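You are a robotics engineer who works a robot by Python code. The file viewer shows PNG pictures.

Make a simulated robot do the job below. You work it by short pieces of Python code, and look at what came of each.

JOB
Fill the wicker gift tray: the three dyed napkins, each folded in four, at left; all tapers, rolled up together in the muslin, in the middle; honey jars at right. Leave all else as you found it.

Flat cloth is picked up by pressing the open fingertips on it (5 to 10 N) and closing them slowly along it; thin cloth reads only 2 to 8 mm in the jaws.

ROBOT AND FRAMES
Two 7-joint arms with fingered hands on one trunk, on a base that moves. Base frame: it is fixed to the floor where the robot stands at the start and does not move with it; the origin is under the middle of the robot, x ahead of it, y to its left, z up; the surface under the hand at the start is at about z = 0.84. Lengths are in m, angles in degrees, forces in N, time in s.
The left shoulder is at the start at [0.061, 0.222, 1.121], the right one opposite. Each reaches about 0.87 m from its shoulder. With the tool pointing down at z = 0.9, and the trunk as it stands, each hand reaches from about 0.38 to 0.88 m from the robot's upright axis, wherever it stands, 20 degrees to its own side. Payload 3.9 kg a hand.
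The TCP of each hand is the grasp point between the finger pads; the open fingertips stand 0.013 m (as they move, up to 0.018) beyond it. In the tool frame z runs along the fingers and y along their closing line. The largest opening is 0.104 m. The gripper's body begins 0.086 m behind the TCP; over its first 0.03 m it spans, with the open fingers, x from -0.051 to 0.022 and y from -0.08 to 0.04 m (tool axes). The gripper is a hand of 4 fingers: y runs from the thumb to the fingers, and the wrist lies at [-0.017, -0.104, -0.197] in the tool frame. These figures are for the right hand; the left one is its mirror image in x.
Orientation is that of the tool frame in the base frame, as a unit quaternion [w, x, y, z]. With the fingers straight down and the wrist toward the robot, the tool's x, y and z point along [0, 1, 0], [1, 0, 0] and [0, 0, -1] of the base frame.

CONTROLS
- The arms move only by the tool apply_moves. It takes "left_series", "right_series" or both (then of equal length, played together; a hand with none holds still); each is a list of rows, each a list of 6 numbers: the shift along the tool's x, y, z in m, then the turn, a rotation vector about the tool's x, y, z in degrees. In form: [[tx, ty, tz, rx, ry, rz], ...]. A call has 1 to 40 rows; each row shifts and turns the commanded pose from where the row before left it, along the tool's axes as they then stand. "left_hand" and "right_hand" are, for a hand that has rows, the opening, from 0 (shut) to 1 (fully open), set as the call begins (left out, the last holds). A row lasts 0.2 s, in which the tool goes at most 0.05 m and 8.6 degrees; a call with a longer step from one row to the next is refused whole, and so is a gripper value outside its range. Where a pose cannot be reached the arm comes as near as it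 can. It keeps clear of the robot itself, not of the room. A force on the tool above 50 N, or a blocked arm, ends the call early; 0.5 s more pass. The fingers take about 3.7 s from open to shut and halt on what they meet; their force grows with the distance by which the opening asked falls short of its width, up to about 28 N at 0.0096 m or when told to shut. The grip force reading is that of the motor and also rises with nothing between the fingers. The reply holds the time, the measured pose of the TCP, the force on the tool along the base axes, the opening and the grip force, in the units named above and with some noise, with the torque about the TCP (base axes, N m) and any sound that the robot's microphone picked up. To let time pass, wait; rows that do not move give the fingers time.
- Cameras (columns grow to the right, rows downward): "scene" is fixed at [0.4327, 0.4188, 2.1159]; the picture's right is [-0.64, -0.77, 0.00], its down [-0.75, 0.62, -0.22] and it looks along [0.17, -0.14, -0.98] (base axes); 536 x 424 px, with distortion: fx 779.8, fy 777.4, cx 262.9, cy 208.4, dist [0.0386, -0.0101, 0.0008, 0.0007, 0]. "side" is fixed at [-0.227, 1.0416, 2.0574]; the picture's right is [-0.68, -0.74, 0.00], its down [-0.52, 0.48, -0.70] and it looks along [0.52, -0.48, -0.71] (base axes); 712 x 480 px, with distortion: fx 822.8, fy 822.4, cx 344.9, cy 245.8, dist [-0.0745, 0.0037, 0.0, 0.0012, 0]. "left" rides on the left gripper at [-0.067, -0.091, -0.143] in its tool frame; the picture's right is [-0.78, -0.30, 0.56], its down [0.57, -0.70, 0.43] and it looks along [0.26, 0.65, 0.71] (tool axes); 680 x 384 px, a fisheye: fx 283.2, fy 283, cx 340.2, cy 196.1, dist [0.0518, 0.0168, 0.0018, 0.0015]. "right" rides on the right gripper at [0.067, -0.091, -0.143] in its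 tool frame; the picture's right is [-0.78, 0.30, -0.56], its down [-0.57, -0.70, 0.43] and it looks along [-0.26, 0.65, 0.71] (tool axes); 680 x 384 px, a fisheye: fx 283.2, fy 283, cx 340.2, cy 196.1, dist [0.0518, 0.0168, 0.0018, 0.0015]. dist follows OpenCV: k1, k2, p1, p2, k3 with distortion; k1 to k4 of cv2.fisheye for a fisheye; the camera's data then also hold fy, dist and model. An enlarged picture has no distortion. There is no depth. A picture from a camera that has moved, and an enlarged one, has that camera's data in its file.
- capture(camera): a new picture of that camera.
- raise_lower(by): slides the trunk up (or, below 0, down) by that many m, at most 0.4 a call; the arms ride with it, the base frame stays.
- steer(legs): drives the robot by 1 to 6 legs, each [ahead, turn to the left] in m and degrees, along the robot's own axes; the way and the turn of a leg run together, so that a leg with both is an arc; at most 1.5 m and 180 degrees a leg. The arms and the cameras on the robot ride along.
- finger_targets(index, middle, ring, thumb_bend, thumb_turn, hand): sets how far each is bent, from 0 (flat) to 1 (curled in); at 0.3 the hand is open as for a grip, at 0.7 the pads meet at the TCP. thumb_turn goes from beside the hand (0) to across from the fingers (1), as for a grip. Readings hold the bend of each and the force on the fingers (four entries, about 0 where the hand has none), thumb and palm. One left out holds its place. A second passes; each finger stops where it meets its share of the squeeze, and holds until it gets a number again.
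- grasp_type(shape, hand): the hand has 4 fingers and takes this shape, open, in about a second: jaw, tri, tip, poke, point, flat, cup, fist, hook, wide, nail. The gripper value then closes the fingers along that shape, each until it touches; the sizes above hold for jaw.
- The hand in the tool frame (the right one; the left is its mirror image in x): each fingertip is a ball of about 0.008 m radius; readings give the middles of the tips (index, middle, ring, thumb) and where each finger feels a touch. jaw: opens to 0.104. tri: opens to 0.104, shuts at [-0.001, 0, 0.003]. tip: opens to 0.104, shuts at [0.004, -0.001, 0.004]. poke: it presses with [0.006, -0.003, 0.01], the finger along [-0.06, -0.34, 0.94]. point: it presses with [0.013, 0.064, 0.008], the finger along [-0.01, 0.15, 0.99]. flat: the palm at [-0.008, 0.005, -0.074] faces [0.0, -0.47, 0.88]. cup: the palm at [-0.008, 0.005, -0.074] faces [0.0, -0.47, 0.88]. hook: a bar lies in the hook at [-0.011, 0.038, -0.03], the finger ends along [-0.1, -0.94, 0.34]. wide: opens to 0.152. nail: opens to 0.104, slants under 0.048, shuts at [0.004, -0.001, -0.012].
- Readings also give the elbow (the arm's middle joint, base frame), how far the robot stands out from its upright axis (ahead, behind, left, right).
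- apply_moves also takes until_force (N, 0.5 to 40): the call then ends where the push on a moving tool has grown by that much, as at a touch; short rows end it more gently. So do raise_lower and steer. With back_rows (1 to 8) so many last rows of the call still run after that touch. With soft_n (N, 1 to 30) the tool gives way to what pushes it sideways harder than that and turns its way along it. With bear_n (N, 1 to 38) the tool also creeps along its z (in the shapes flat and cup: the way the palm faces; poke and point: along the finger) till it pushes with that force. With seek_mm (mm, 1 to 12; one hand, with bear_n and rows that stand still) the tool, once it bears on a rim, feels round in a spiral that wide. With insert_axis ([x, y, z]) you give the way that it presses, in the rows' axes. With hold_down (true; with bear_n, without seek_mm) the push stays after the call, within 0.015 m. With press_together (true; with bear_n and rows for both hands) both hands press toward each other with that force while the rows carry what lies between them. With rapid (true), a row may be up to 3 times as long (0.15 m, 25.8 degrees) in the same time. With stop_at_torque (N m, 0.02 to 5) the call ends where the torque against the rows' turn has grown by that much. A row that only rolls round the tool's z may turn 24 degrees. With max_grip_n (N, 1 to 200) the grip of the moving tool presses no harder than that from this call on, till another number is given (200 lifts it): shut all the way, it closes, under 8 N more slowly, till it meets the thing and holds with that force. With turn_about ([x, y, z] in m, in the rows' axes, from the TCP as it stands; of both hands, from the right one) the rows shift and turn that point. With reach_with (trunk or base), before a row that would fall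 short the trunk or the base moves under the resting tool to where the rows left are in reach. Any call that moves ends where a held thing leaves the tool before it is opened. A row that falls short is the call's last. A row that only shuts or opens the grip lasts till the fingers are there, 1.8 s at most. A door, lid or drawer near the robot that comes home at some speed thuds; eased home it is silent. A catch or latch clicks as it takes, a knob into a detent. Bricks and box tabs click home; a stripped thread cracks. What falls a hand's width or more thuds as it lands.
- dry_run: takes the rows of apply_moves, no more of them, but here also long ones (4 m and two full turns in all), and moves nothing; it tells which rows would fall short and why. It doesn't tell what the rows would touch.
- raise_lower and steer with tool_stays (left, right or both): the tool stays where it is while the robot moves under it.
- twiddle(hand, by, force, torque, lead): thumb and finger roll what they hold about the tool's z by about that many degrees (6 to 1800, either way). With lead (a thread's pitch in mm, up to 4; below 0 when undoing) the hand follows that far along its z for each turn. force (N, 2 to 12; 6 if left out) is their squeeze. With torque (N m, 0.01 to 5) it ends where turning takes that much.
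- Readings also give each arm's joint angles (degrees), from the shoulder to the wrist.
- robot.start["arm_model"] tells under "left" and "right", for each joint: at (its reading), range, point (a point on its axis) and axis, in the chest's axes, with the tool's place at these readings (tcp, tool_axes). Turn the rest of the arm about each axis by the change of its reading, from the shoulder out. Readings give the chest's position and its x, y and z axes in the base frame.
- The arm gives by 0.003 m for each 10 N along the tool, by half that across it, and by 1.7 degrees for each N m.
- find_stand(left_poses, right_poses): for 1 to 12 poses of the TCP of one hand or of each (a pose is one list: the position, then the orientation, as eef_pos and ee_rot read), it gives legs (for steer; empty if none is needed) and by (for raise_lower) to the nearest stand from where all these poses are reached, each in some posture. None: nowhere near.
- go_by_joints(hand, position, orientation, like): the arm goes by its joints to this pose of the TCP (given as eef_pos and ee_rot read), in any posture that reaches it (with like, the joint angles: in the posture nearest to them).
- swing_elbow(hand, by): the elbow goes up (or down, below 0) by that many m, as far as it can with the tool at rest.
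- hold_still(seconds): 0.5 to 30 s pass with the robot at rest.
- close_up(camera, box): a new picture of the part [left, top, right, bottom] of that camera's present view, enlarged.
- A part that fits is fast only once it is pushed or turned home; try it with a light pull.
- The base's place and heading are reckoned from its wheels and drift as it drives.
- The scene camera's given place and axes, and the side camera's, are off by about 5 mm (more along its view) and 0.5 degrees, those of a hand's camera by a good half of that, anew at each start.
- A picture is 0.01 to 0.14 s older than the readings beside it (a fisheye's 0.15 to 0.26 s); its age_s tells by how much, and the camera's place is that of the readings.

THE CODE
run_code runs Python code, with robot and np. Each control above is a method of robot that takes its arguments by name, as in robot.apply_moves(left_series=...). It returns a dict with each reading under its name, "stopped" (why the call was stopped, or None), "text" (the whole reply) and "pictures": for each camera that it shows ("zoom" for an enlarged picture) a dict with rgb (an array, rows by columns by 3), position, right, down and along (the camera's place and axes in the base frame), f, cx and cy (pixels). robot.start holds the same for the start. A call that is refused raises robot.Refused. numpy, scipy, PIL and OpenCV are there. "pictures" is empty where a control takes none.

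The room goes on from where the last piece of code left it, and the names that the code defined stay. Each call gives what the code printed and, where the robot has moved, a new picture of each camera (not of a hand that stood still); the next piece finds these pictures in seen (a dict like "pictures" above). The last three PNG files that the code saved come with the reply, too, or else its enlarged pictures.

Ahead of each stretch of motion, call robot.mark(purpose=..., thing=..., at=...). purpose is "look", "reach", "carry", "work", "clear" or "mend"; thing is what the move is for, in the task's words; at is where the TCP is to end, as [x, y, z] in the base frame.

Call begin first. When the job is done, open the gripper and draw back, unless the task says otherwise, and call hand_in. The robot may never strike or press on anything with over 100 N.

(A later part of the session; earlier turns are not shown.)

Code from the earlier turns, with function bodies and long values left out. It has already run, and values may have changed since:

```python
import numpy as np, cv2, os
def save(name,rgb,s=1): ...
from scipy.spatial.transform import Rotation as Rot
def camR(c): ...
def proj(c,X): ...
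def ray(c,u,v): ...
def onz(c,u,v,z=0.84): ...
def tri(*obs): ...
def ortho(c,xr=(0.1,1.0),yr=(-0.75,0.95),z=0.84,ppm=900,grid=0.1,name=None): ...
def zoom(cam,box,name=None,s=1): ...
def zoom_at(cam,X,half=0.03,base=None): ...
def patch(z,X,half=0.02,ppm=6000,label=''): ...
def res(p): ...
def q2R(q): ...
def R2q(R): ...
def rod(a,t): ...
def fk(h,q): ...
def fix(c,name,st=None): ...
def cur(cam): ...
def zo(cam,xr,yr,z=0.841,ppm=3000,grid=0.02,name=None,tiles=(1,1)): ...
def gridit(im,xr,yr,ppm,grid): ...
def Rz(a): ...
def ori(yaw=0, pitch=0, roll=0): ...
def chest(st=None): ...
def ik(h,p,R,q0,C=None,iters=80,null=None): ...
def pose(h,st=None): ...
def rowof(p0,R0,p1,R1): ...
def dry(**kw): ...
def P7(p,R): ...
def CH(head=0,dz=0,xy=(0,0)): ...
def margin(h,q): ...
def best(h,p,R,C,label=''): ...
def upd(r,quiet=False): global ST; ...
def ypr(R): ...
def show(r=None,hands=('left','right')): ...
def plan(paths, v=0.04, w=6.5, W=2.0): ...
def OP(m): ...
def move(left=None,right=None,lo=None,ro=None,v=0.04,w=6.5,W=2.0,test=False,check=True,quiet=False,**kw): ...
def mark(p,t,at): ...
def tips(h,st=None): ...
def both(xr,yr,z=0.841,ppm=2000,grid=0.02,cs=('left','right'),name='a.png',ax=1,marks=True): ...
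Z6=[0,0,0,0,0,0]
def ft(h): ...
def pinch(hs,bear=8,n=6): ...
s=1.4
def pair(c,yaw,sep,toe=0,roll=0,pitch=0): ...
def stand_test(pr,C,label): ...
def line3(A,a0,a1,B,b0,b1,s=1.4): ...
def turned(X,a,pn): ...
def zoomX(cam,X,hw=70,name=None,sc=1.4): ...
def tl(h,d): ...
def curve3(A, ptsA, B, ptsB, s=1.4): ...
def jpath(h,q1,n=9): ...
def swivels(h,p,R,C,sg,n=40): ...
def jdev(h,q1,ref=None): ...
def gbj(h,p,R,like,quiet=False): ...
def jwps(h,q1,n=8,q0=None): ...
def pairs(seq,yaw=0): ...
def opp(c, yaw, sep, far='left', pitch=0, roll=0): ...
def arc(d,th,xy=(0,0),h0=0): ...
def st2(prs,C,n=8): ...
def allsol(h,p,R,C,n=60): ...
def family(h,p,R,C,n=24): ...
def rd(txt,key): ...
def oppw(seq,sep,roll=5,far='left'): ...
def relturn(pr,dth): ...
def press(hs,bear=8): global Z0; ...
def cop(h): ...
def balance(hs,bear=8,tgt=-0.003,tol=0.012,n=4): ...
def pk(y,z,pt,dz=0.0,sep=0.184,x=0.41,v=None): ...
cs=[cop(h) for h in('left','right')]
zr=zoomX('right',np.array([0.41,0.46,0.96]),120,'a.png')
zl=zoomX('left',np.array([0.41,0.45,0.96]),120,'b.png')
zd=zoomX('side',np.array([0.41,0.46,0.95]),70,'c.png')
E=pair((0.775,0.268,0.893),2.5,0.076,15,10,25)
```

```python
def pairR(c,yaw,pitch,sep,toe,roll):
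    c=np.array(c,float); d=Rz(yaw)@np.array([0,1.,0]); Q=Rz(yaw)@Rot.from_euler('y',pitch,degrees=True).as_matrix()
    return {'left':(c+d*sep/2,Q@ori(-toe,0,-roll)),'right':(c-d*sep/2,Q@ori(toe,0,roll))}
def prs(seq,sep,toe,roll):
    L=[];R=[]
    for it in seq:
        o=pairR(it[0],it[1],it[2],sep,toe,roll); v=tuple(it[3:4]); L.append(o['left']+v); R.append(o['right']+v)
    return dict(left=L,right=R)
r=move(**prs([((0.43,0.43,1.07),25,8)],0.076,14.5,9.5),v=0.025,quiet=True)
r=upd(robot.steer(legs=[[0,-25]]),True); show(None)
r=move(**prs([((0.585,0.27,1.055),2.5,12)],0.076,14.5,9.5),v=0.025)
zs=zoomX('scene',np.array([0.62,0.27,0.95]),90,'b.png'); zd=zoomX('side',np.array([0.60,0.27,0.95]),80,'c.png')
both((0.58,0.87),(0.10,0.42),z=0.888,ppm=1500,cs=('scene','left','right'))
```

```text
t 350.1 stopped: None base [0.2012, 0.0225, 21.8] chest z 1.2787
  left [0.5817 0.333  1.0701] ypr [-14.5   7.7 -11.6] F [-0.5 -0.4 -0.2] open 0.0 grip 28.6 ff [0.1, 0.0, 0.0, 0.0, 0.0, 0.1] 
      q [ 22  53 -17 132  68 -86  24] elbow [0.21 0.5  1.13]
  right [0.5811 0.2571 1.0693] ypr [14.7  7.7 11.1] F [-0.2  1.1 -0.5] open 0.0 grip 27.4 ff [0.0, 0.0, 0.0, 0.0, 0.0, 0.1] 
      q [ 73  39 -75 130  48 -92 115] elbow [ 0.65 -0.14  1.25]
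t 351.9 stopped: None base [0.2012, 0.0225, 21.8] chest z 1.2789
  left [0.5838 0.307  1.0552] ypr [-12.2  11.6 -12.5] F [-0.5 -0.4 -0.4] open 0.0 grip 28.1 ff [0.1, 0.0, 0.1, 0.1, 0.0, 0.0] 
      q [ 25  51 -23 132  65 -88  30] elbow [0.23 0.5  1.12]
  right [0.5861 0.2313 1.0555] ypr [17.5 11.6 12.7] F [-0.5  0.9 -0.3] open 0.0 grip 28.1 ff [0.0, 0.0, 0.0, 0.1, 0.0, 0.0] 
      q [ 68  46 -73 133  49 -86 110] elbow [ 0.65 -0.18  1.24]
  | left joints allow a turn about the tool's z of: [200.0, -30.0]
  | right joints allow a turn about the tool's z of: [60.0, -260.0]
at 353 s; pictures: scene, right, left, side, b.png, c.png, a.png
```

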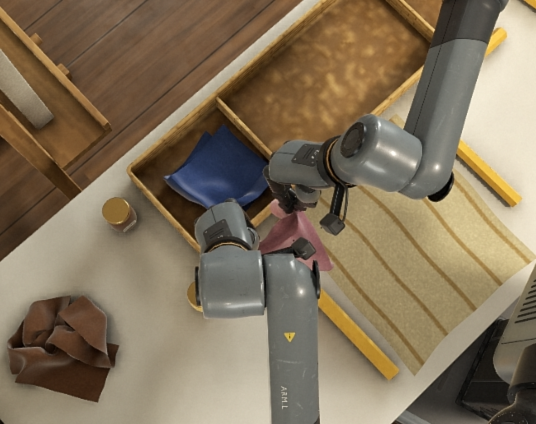

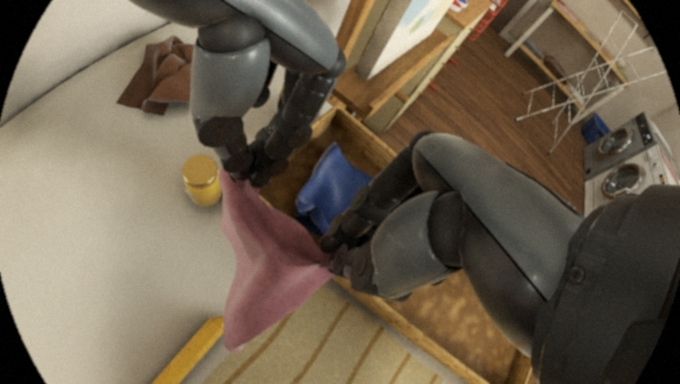

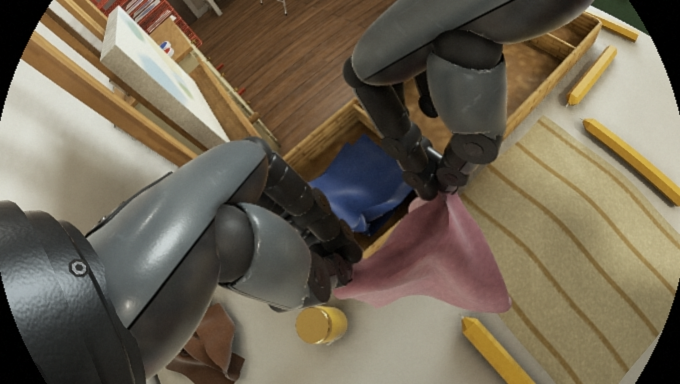

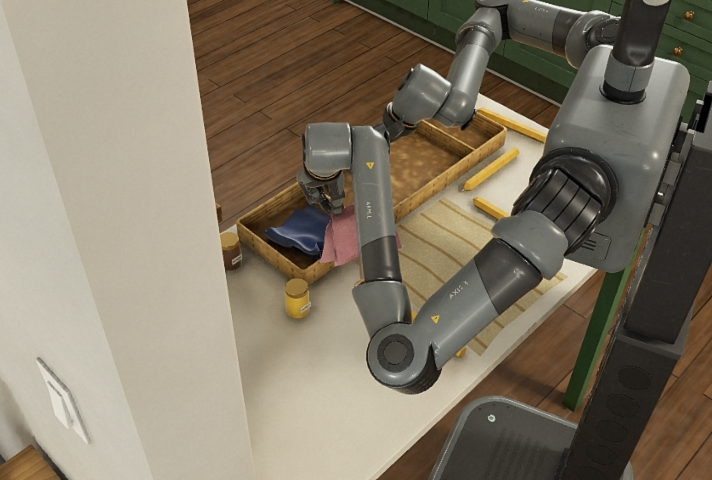

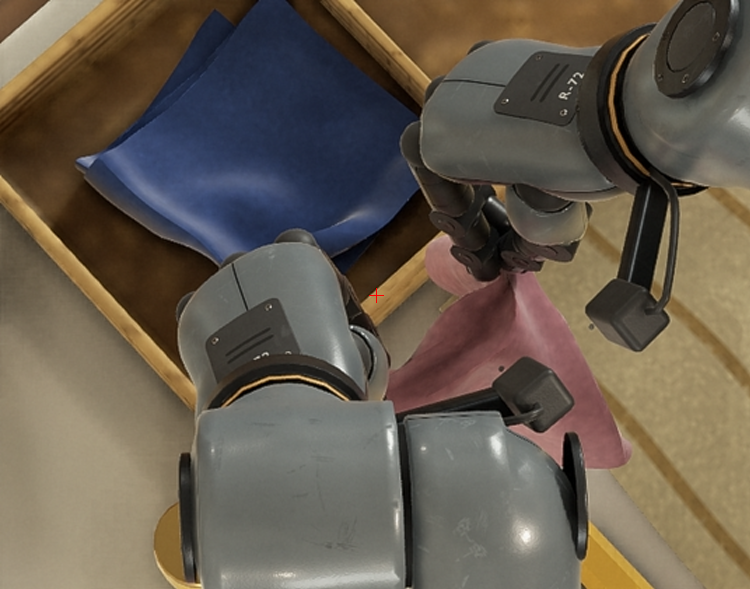

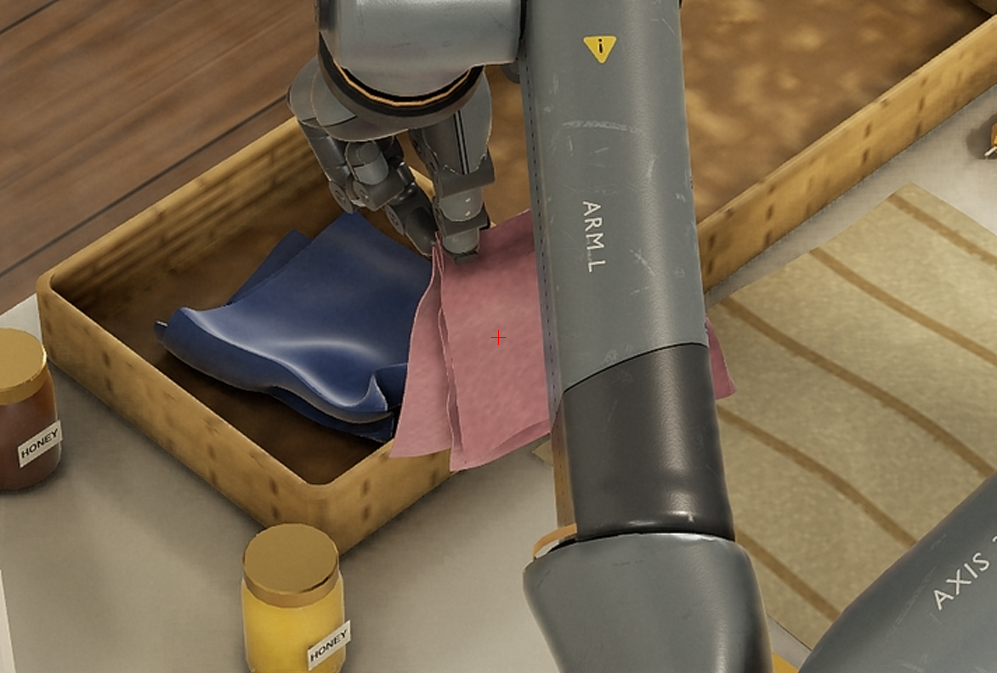

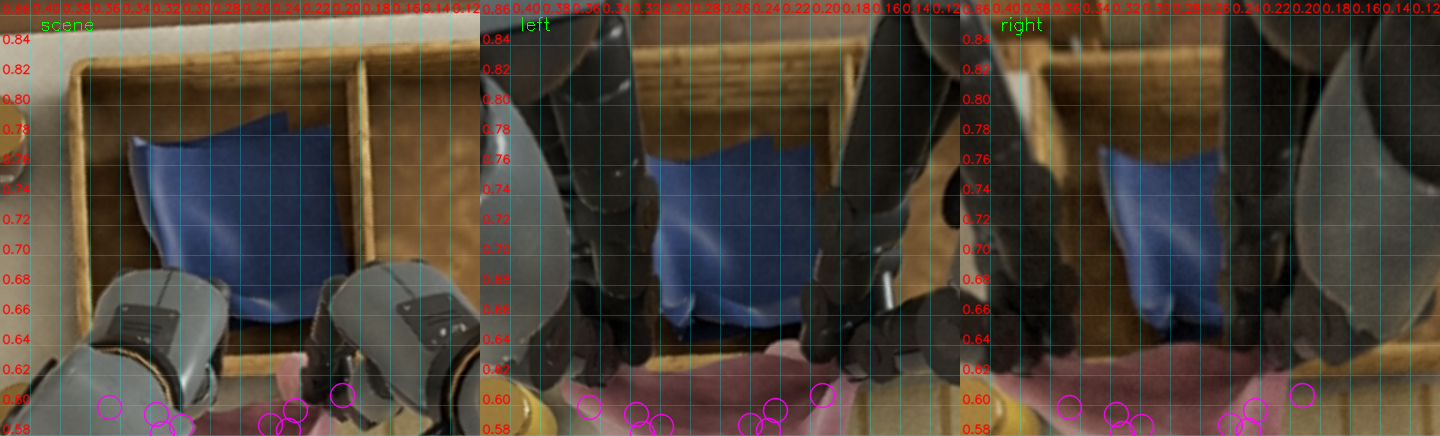

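```python
seq=[((0.568,0.27,0.998),2.5,12),((0.64,0.27,0.976),2.5,18),((0.71,0.271,0.936),2.5,24),((0.774,0.272,0.897),2.5,27)]
r=move(**prs(seq,0.076,14.5,9.5),v=0.018)
zs=zoomX('scene',np.array([0.72,0.27,0.88]),70,'b.png'); zd=zoomX('side',np.array([0.72,0.27,0.88]),60,'c.png'); zl=zoomX('left',np.array([0.72,0.27,0.87]),130,'a.png')
```

```text
t 357.1 stopped: None base [0.2012, 0.0225, 21.8] chest z 1.2796
  left [0.7719 0.308  0.8966] ypr [-14.1  25.9 -17. ] F [-0.8 -4.3 -0.6] open 0.0 grip 28.0 ff [0.1, 0.1, 0.0, 0.0, 0.0, 0.0] 
      q [ 57  18 -45  53  65 -77   6] elbow [0.43 0.38 1.15]
  right [0.7763 0.2339 0.8973] ypr [18.5 25.7 16.9] F [-0.9  4.5 -0.5] open 0.0 grip 28.1 ff [0.1, 0.0, 0.0, 0.0, 0.0, 0.0] 
      q [ 62  36 -75  82  68 -59  72] elbow [ 0.64 -0.15  1.19]
  | left joints allow a turn about the tool's z of: [20.0, -20.0]
  | right joints allow a turn about the tool's z of: [40.0, -80.0]
at 357 s; pictures: scene, right, left, side, b.png, c.png, a.png
```

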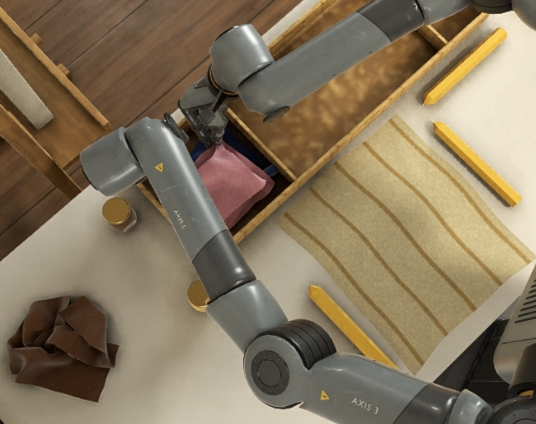

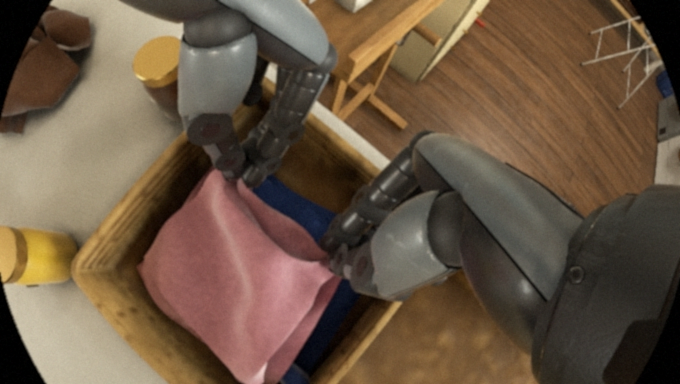

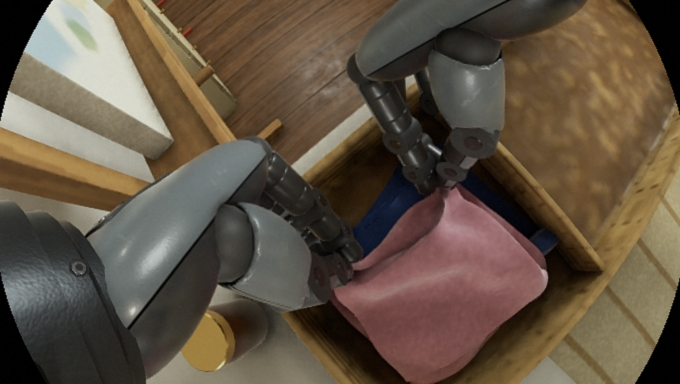

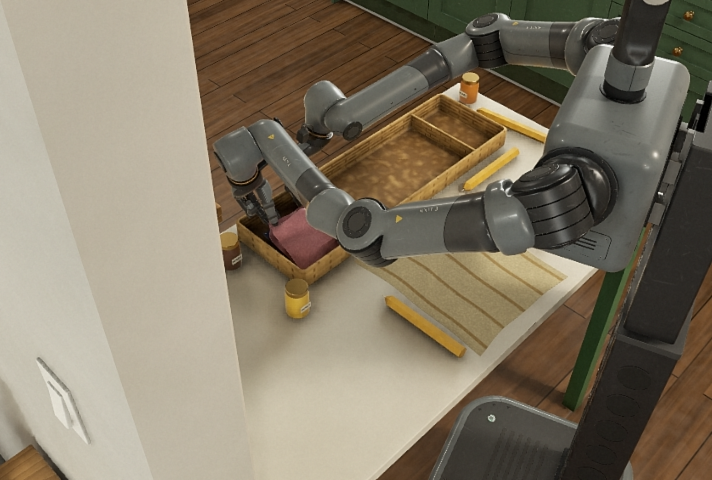

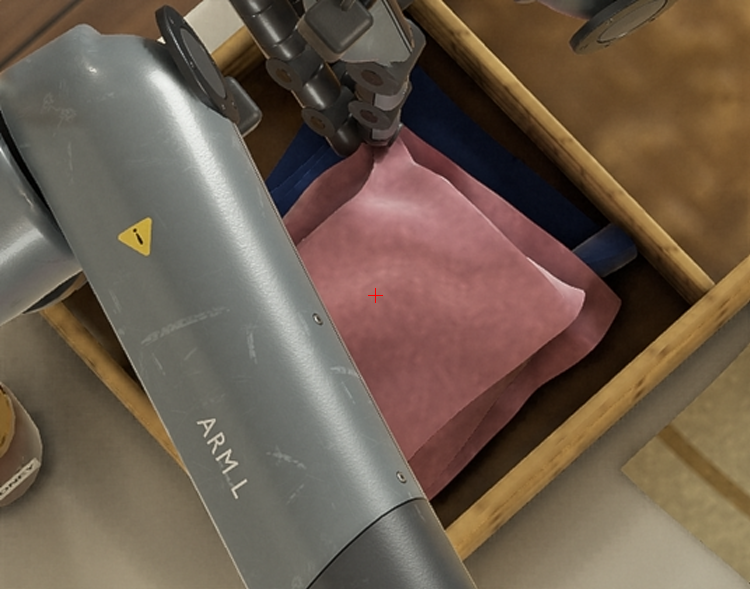

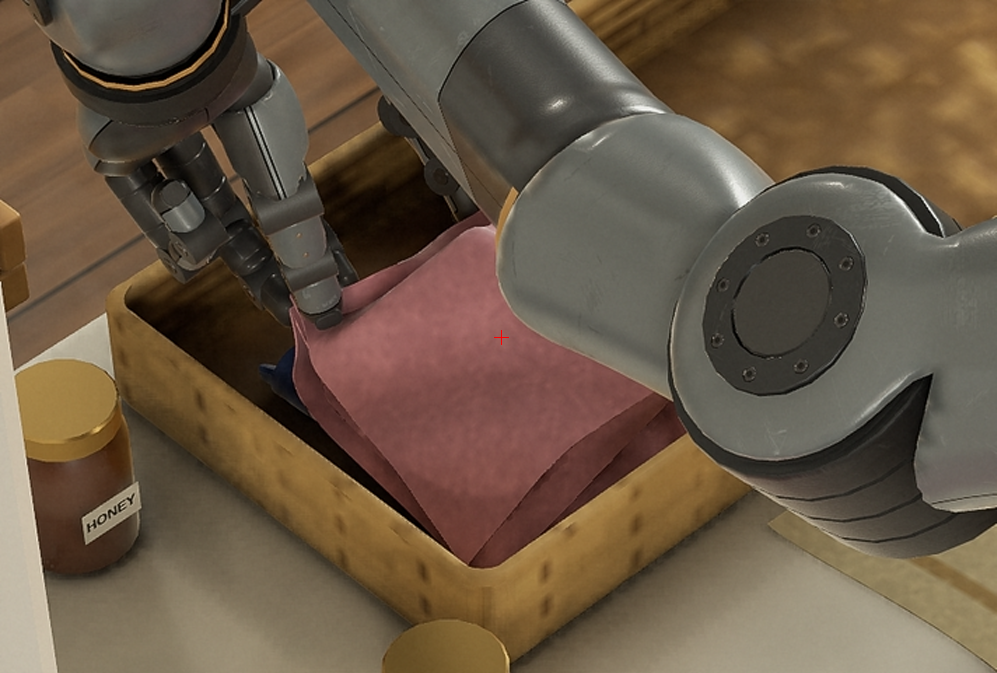

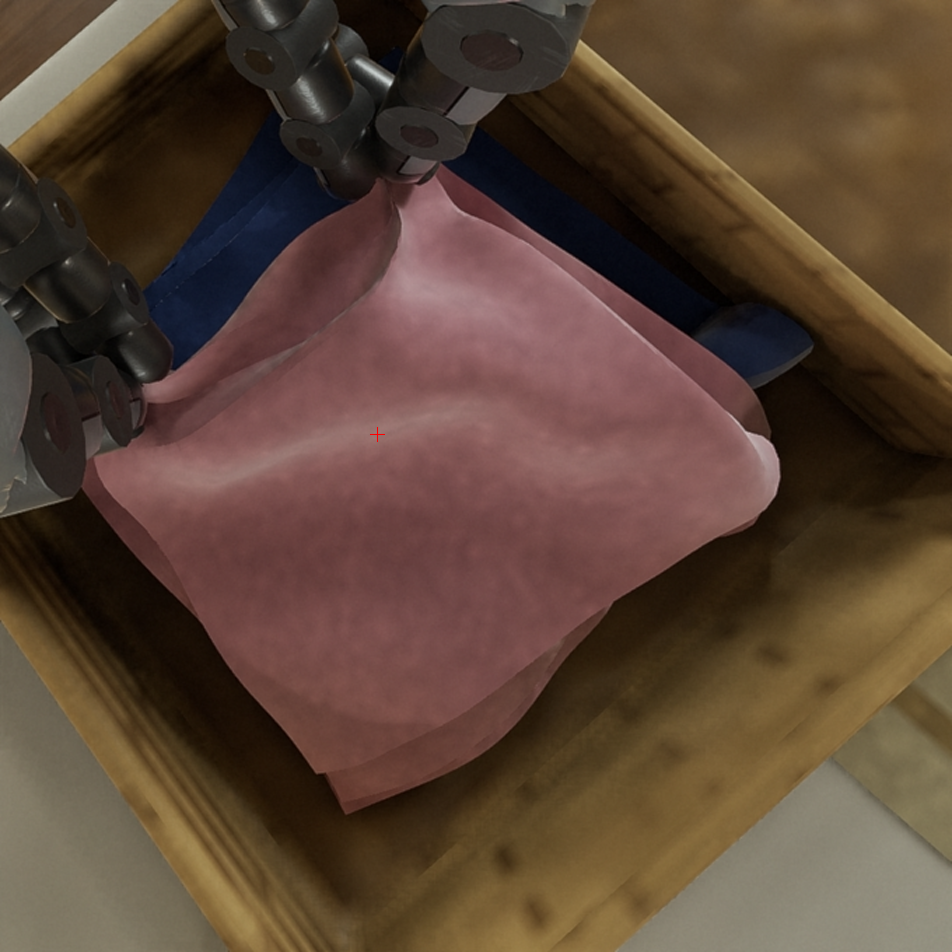

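```python
r=move(**prs([((0.779,0.272,0.892),2.5,27)],0.073,14.5,9.5),v=0.006,quiet=True)
mark('clear','pink napkin',(0.76,0.28,1.0))
r=upd(robot.apply_moves(left_series=[Z6]*3,right_series=[Z6]*3,left_hand=OP(0.016),right_hand=OP(0.016)),True)
a=prs([((0.797,0.272,0.925),2.5,25,0.012)],0.08,14.5,9.5); b=prs([((0.74,0.28,1.0),2.5,10)],0.15,8,4)
r=move(left=a['left']+b['left'],right=a['right']+b['right'],v=0.03)
zl=zoomX('left',np.array([0.72,0.27,0.87]),100,'a.png'); zs=zoomX('scene',np.array([0.66,0.64,0.85]),65,'b.png'); zd=zoomX('side',np.array([0.72,0.27,0.88]),60,'c.png')
```

```text
t 364.4 stopped: None base [0.2012, 0.0225, 21.8] chest z 1.2793
  left [0.737  0.3551 0.9999] ypr [-5.7  9.8 -5.2] F [-0.5  0.  -0.5] open 0.0147 grip 0.0 ff [0.0, 0.1, 0.0, 0.0, 0.0, 0.0] 
      q [ 42  38 -37  97  52 -78  22] elbow [0.33 0.46 1.13]
  right [0.7465 0.2043 0.9969] ypr [10.9 11.1  5.2] F [-0.5  0.2 -0.5] open 0.0177 grip 0.0 ff [0.0, 0.0, 0.1, 0.0, 0.0, 0.1] 
      q [ 68  48 -77 109  51 -76  94] elbow [ 0.65 -0.19  1.24]
  | left joints allow a turn about the tool's z of: [90.0, -30.0]
  | right joints allow a turn about the tool's z of: [60.0, -160.0]
at 364 s; pictures: scene, right, left, side, a.png, b.png, c.png
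```

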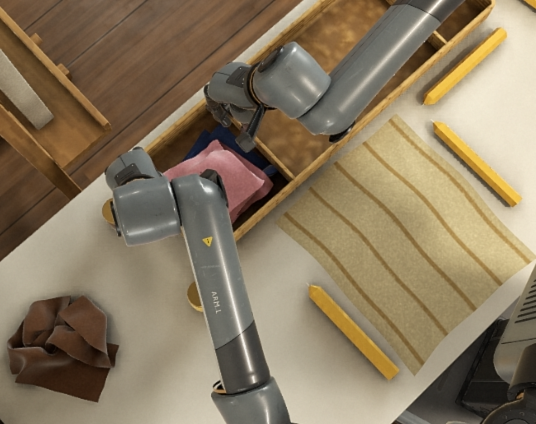

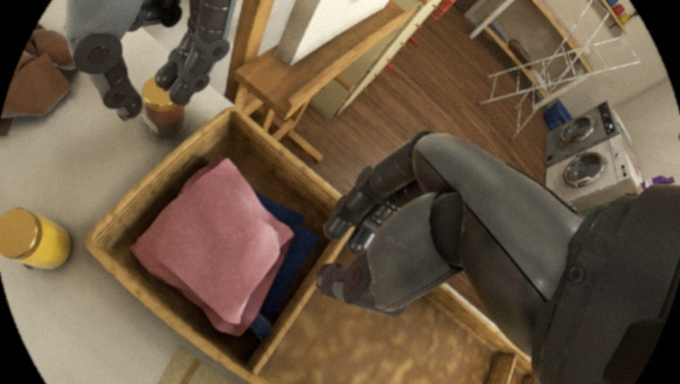

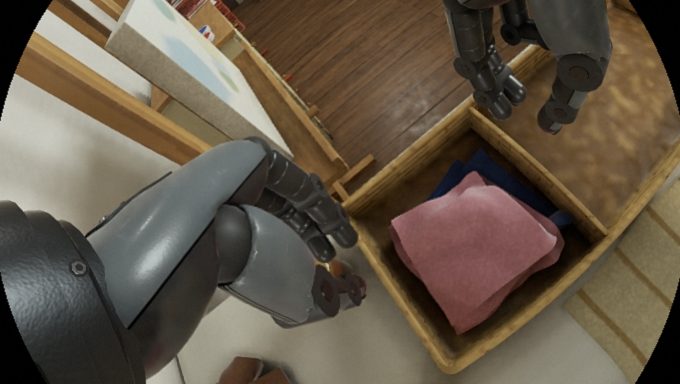

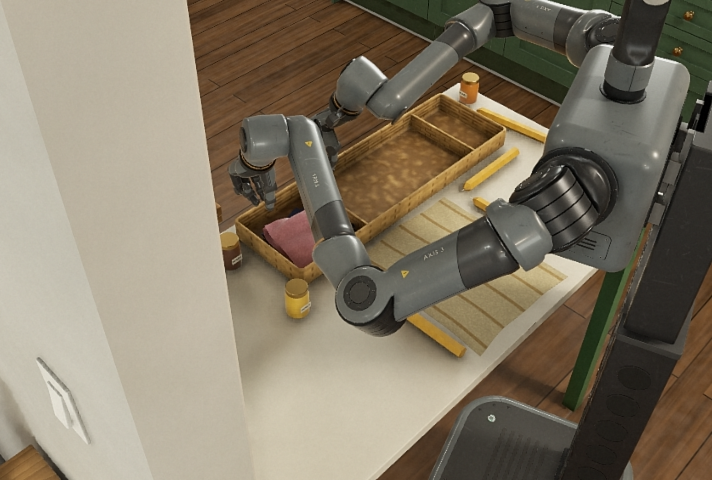

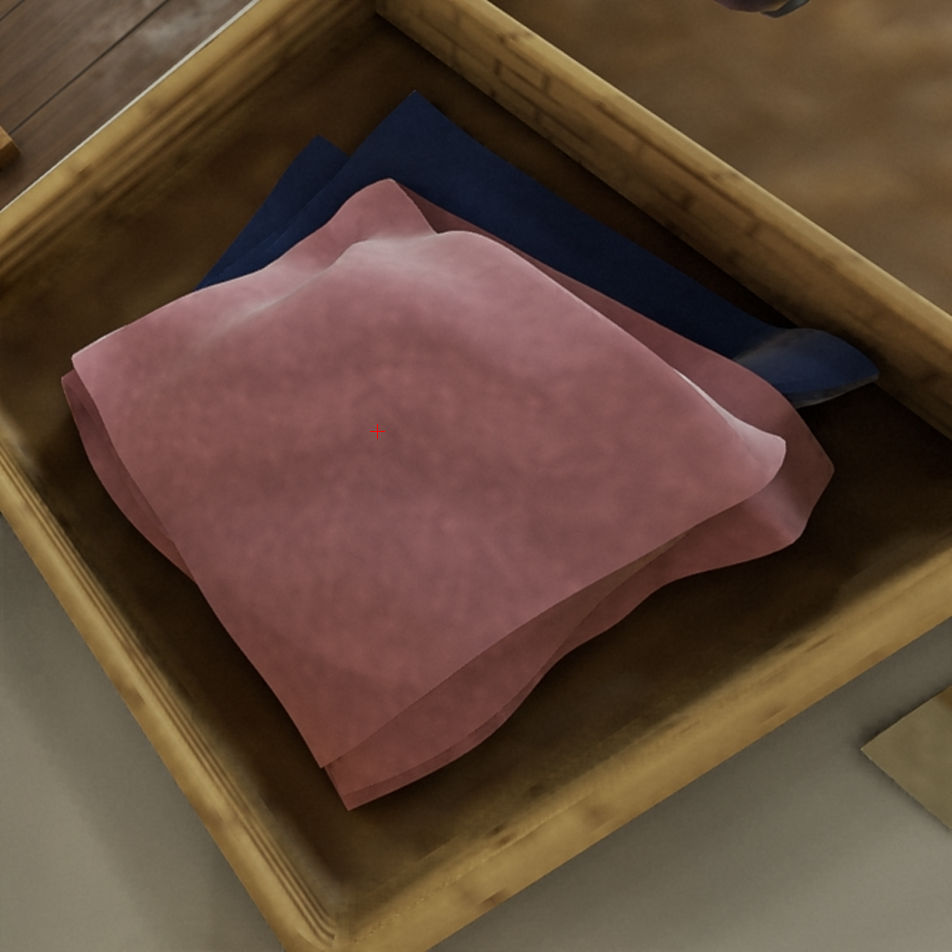

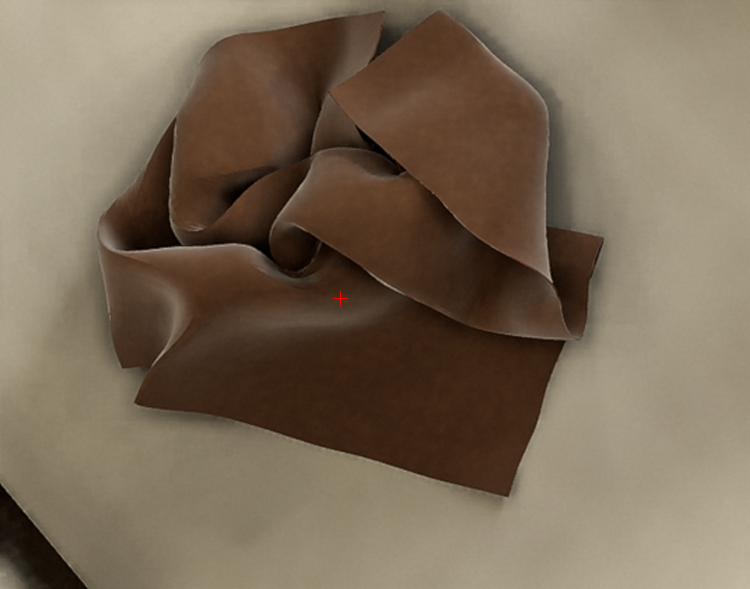

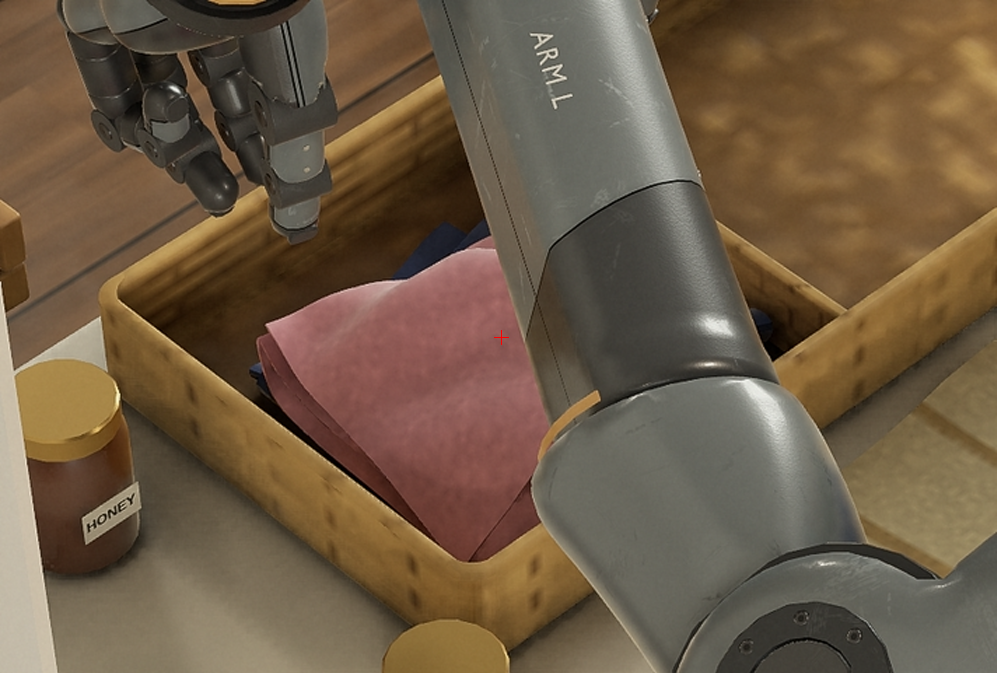

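```python
A=onz(zs,509/s,497/s,0.842); E1=onz(zs,565/s,340/s,0.842); E2=onz(zs,300/s,445/s,0.842); print(A,E1,E2)
u1=(E1-A)/np.linalg.norm(E1-A); u2=(E2-A)/np.linalg.norm(E2-A); print(np.degrees(np.arctan2(u1[1],u1[0])),np.degrees(np.arctan2(u2[1],u2[0])))
G=A+0.022*u1+0.031*u2; print(G)
mark('reach','flat corner of the brown napkin',(G[0],G[1],0.856))
r=upd(robot.steer(legs=[[0,28]]),True)
r=move(left=[((G[0]-0.01,G[1]-0.008,0.93),ori(30,0,0))],right=[((0.56,0.36,1.02),ori(70,0,0))],lo=0.034,ro=0.034,v=0.035)
both((0.50,0.76),(0.52,0.78),ppm=2000,cs=('left','scene'))
```

```text
[0.5691 0.6375 0.842 ] [0.599  0.5897 0.842 ] [0.6302 0.6826 0.842 ]
-57.9298207449537 36.467751481985495
[0.6057 0.6373 0.842 ]
t 368.4 stopped: None base [0.2016, 0.0235, 49.4] chest z 1.2796
  left [0.5955 0.6293 0.93  ] ypr [29.9 -0.1  0.1] F [-0.1 -0.2 -0.3] open 0.0312 grip 0.1 ff [0.1, 0.0, 0.0, 0.1, 0.0, 0.0] 
      q [ 47  27 -44  72  36 -57  24] elbow [0.17 0.45 1.12]
  right [0.5585 0.3604 1.0201] ypr [70.2  0.2 -0. ] F [ 0.   0.  -0.4] open 0.0333 grip 0.1 ff [0.0, 0.1, 0.1, 0.1, 0.0, 0.0] 
      q [ 64  66 -81 134  36 -64  76] elbow [ 0.71 -0.04  1.26]
  | left joints allow a turn about the tool's z of: [50.0, -90.0]
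  | right joints allow a turn about the tool's z of: [100.0, -230.0]
at 368 s; pictures: scene, right, left, side, a.png
```

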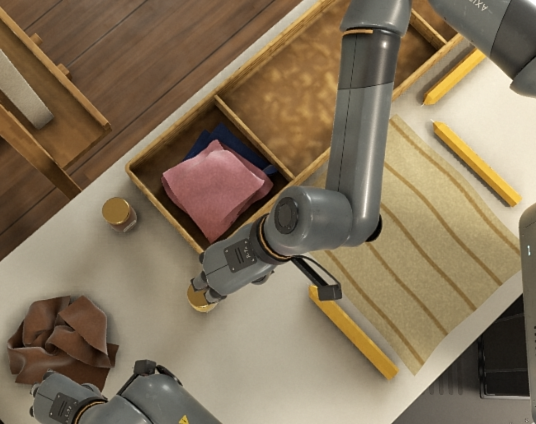

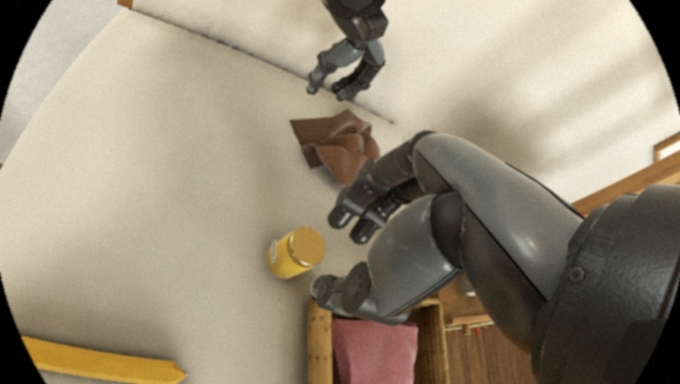

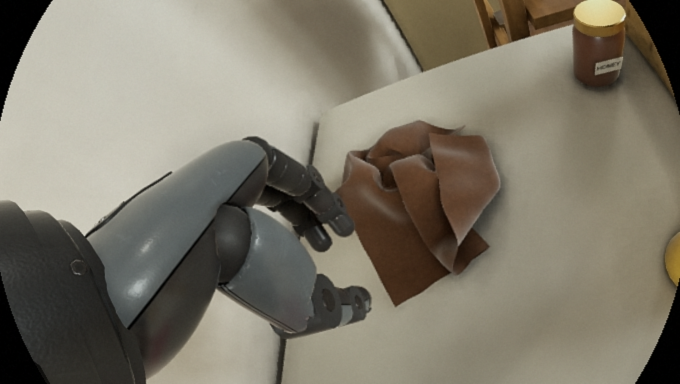

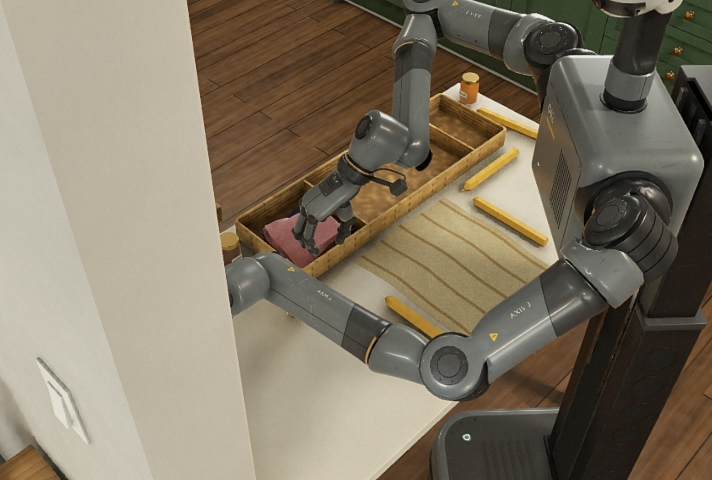

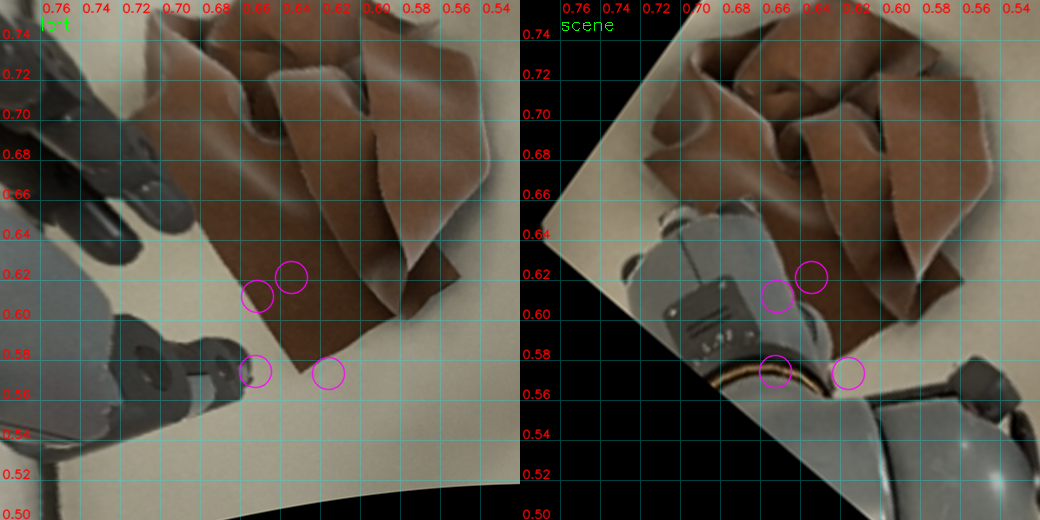

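```python
r=move(left=[((0.608,0.632,0.885),ori(31,0.6,0)),((0.608,0.632,0.859),None,0.018)],v=0.03,quiet=True)
mark('work','pinch the corner of the brown napkin',(0.608,0.632,0.853))
press(('left',)); show(None,('left',)); ok=balance(('left',),n=5); print(ok)
if ok: pinch(('left',))
zl=zoomX('left',pose('left')[0],90,'a.png')
```

```text
t 371.0 stopped: None base [0.2016, 0.0235, 49.5] chest z 1.2796
  left [0.6086 0.6322 0.8498] ypr [30.9  0.1 -0.2] F [-0.7 -0.7  6.9] open 0.0315 grip 0.1 ff [0.0, 0.0, 0.1, 0.0, 1.7, 0.0] 
      q [ 48  18 -48  54  35 -45  22] elbow [0.21 0.43 1.11]
  | left joints allow a turn about the tool's z of: [30.0, -60.0]
cop {'left': 0.0091} [np.float64(0.1)]
cop {'left': -0.0007} [np.float64(0.1)]
True
t 375.3 stopped: None base [0.2016, 0.0235, 49.4] chest z 1.2794
  left [0.6087 0.6312 0.8497] ypr [30.9  0.3 -0.2] F [-1.7 -1.2  7.7] open 0.0 grip 27.9 ff [0.1, 0.0, 0.0, 0.0, 0.1, 0.1] 
      q [ 48  18 -48  54  35 -45  22] elbow [0.21 0.43 1.11]
  | left joints allow a turn about the tool's z of: [30.0, -60.0]
[[-0.0073, 0.0008, 0.0043], [0.0105, -0.0023, 0.0029], [0.03, -0.0055, -0.0643], [0.0005, -0.006, 0.0025]]
at 375 s; pictures: scene, left, side, a.png
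```

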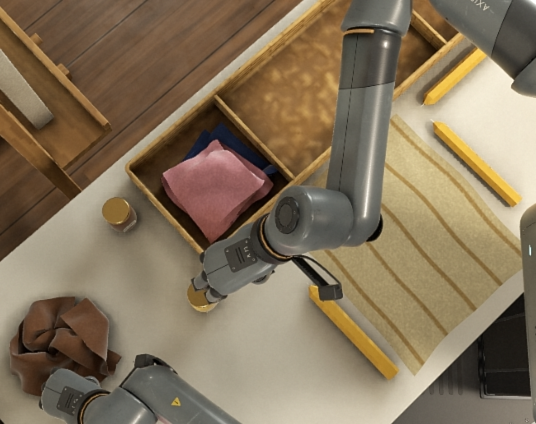

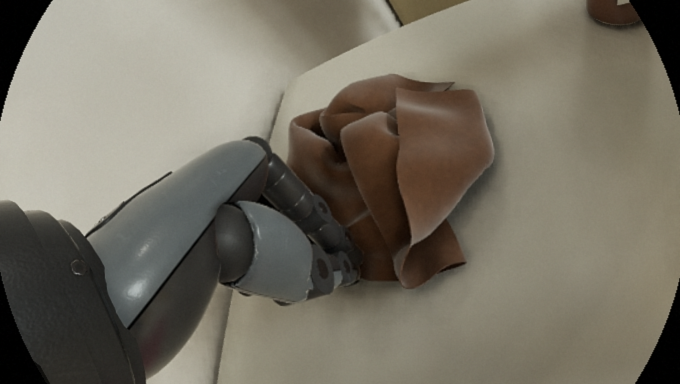

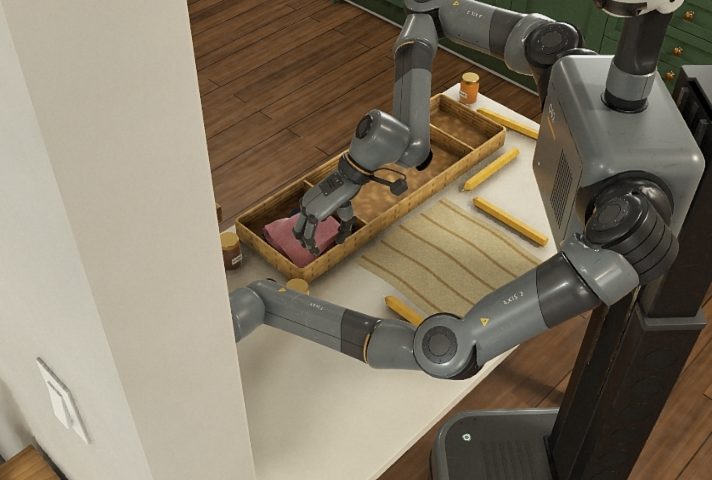

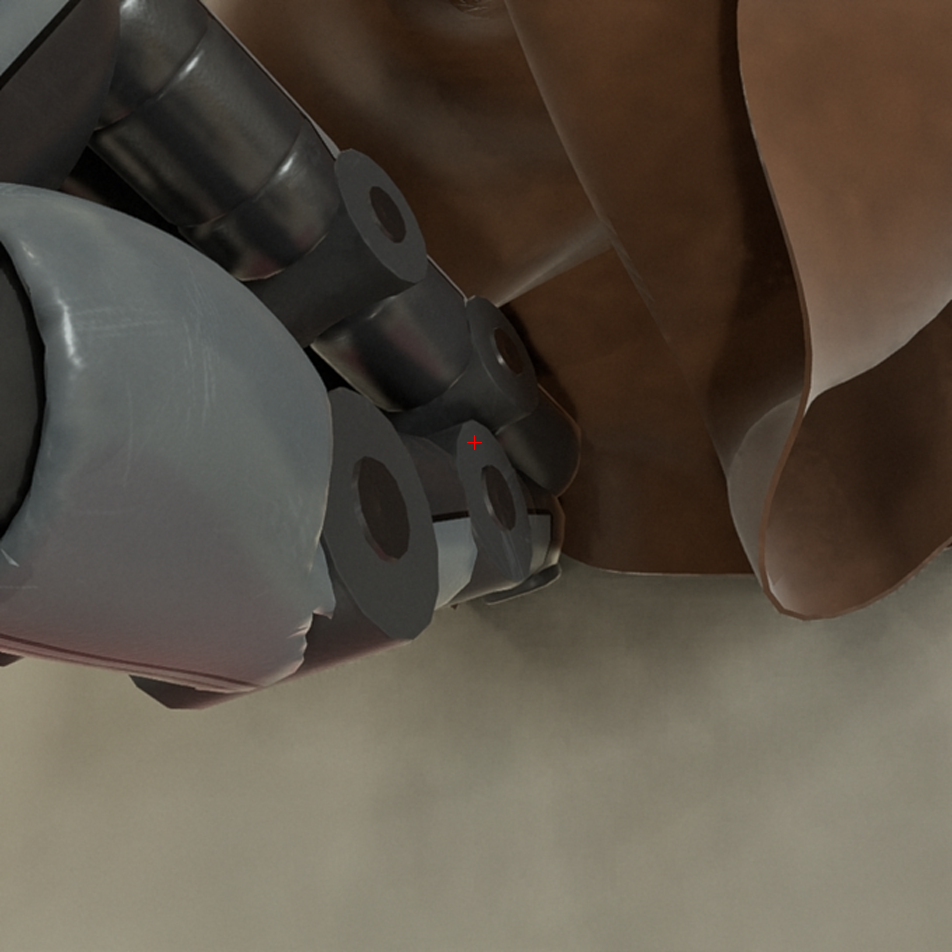

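```python
mark('work','open out the brown napkin',(0.45,0.58,1.12))
r=move(left=[((0.603,0.629,0.89),ori(31,0,0))],v=0.012)
zl=zoomX('left',pose('left')[0],90,'a.png'); zr=zoomX('right',pose('left')[0],45,'b.png')
```

```text
t 376.8 stopped: None base [0.2016, 0.0235, 49.4] chest z 1.2793
  left [0.6024 0.6296 0.885 ] ypr [31.  0.  0.] F [-0.1  0.1 -0.3] open 0.0 grip 28.3 ff [0.1, 0.1, 0.1, 0.0, 0.1, 0.1] 
      q [ 46  22 -46  64  33 -51  24] elbow [0.19 0.44 1.11]
  | left joints allow a turn about the tool's z of: [40.0, -70.0]
at 377 s; pictures: scene, left, side, a.png, b.png
```

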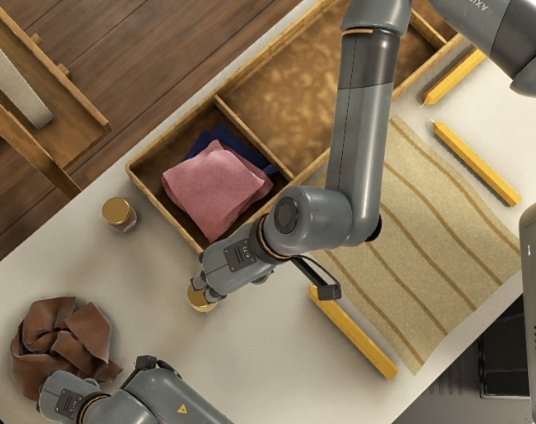

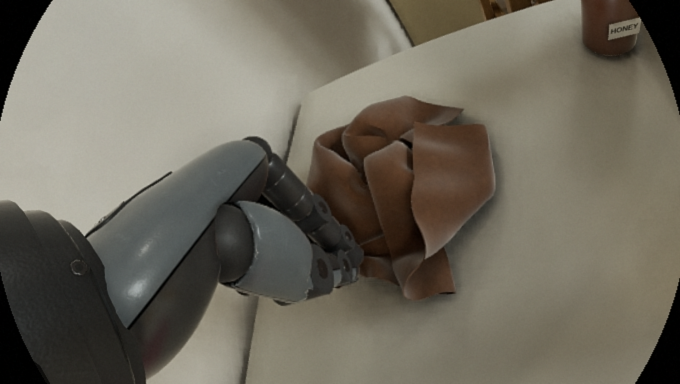

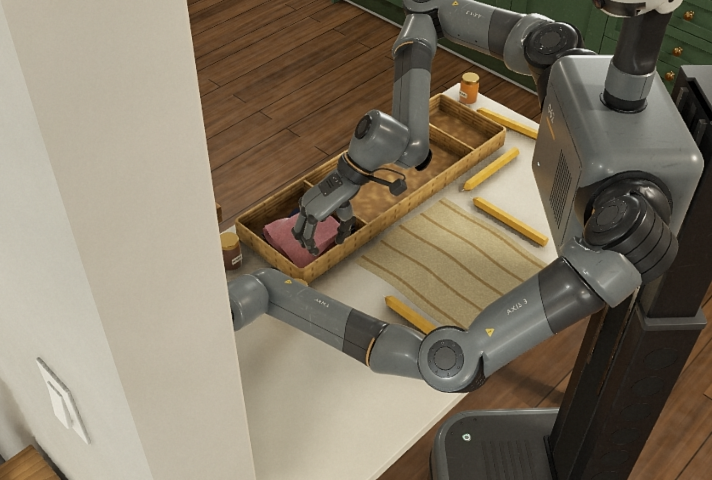

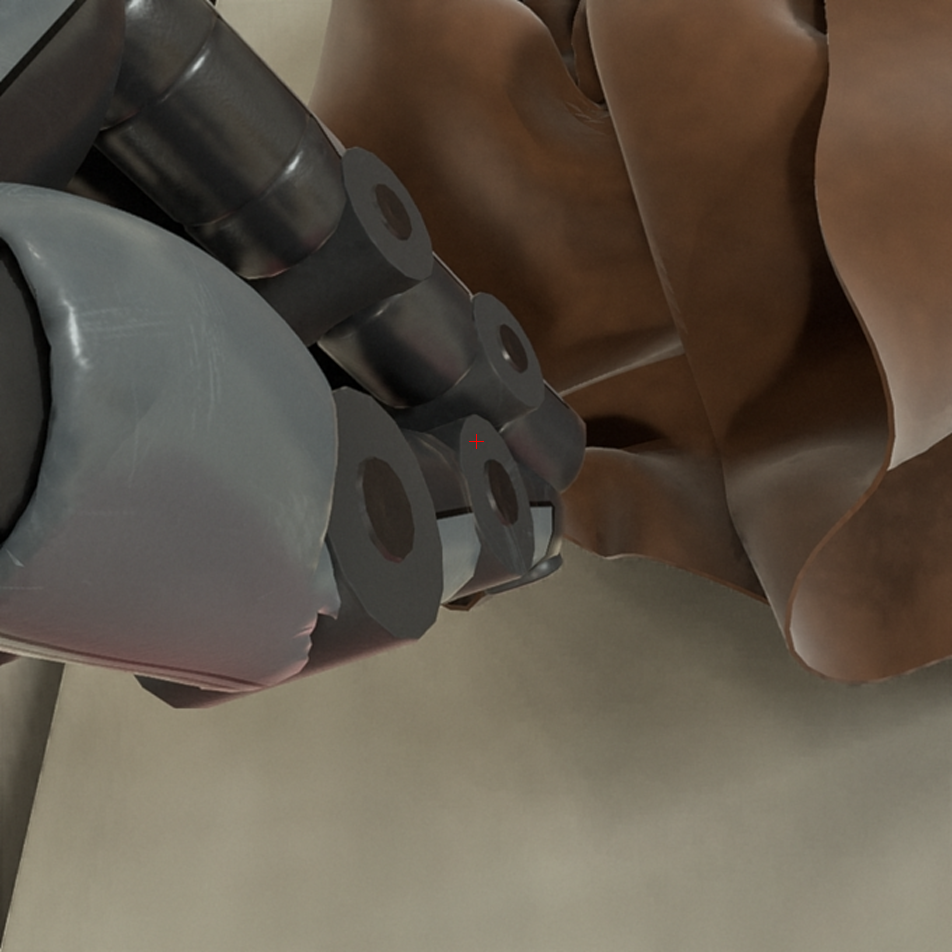

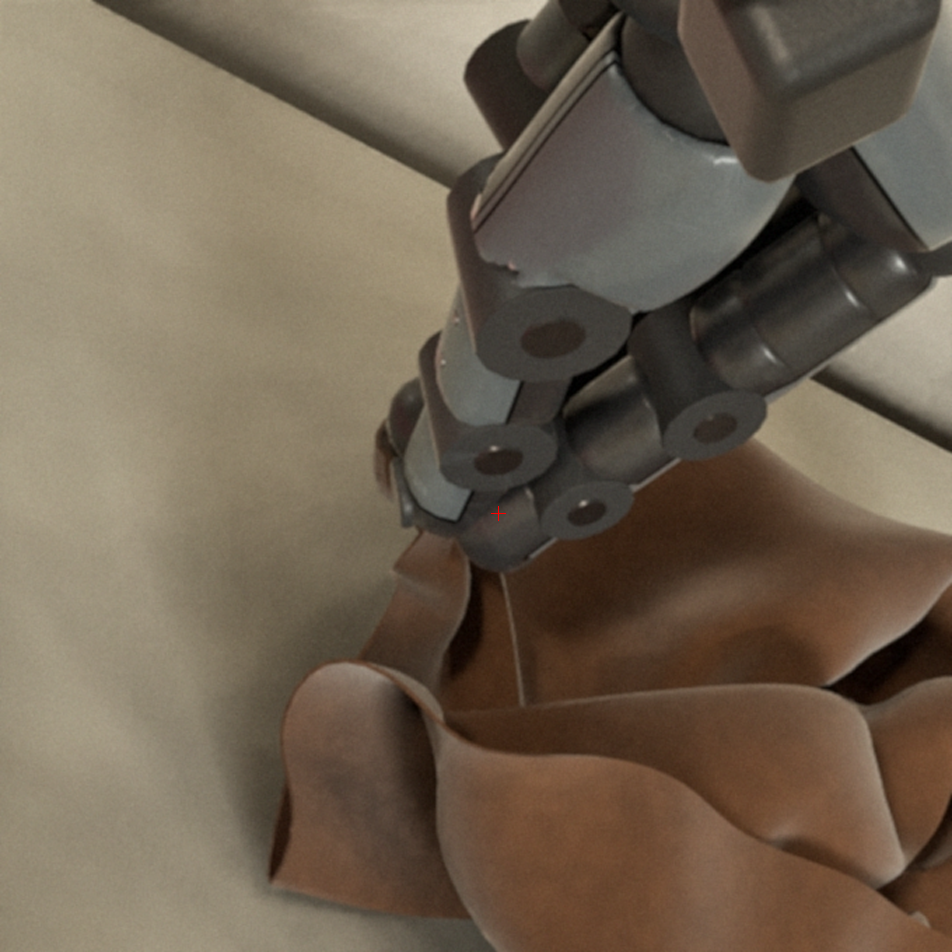

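```python
r=move(left=[((0.575,0.62,0.98),ori(40,0,0)),((0.47,0.60,1.10),ori(60,0,0))],v=0.018)
zs=zoomX('scene',np.array([0.58,0.62,0.88]),90,'b.png'); zr=zoomX('right',np.array([0.55,0.61,0.92]),90,'a.png')
```

```text
t 380.7 stopped: None base [0.2016, 0.0235, 49.4] chest z 1.2792
  left [0.4702 0.5996 1.1005] ypr [59.9  0.3  0.1] F [-0.1  0.  -0.5] open 0.0 grip 28.1 ff [0.0, 0.1, 0.1, 0.1, 0.0, 0.0] 
      q [ 39  37 -29 112  26 -99  54] elbow [0.11 0.47 1.12]
  | left joints allow a turn about the tool's z of: [220.0, -30.0]
at 381 s; pictures: scene, left, side, b.png, a.png
```

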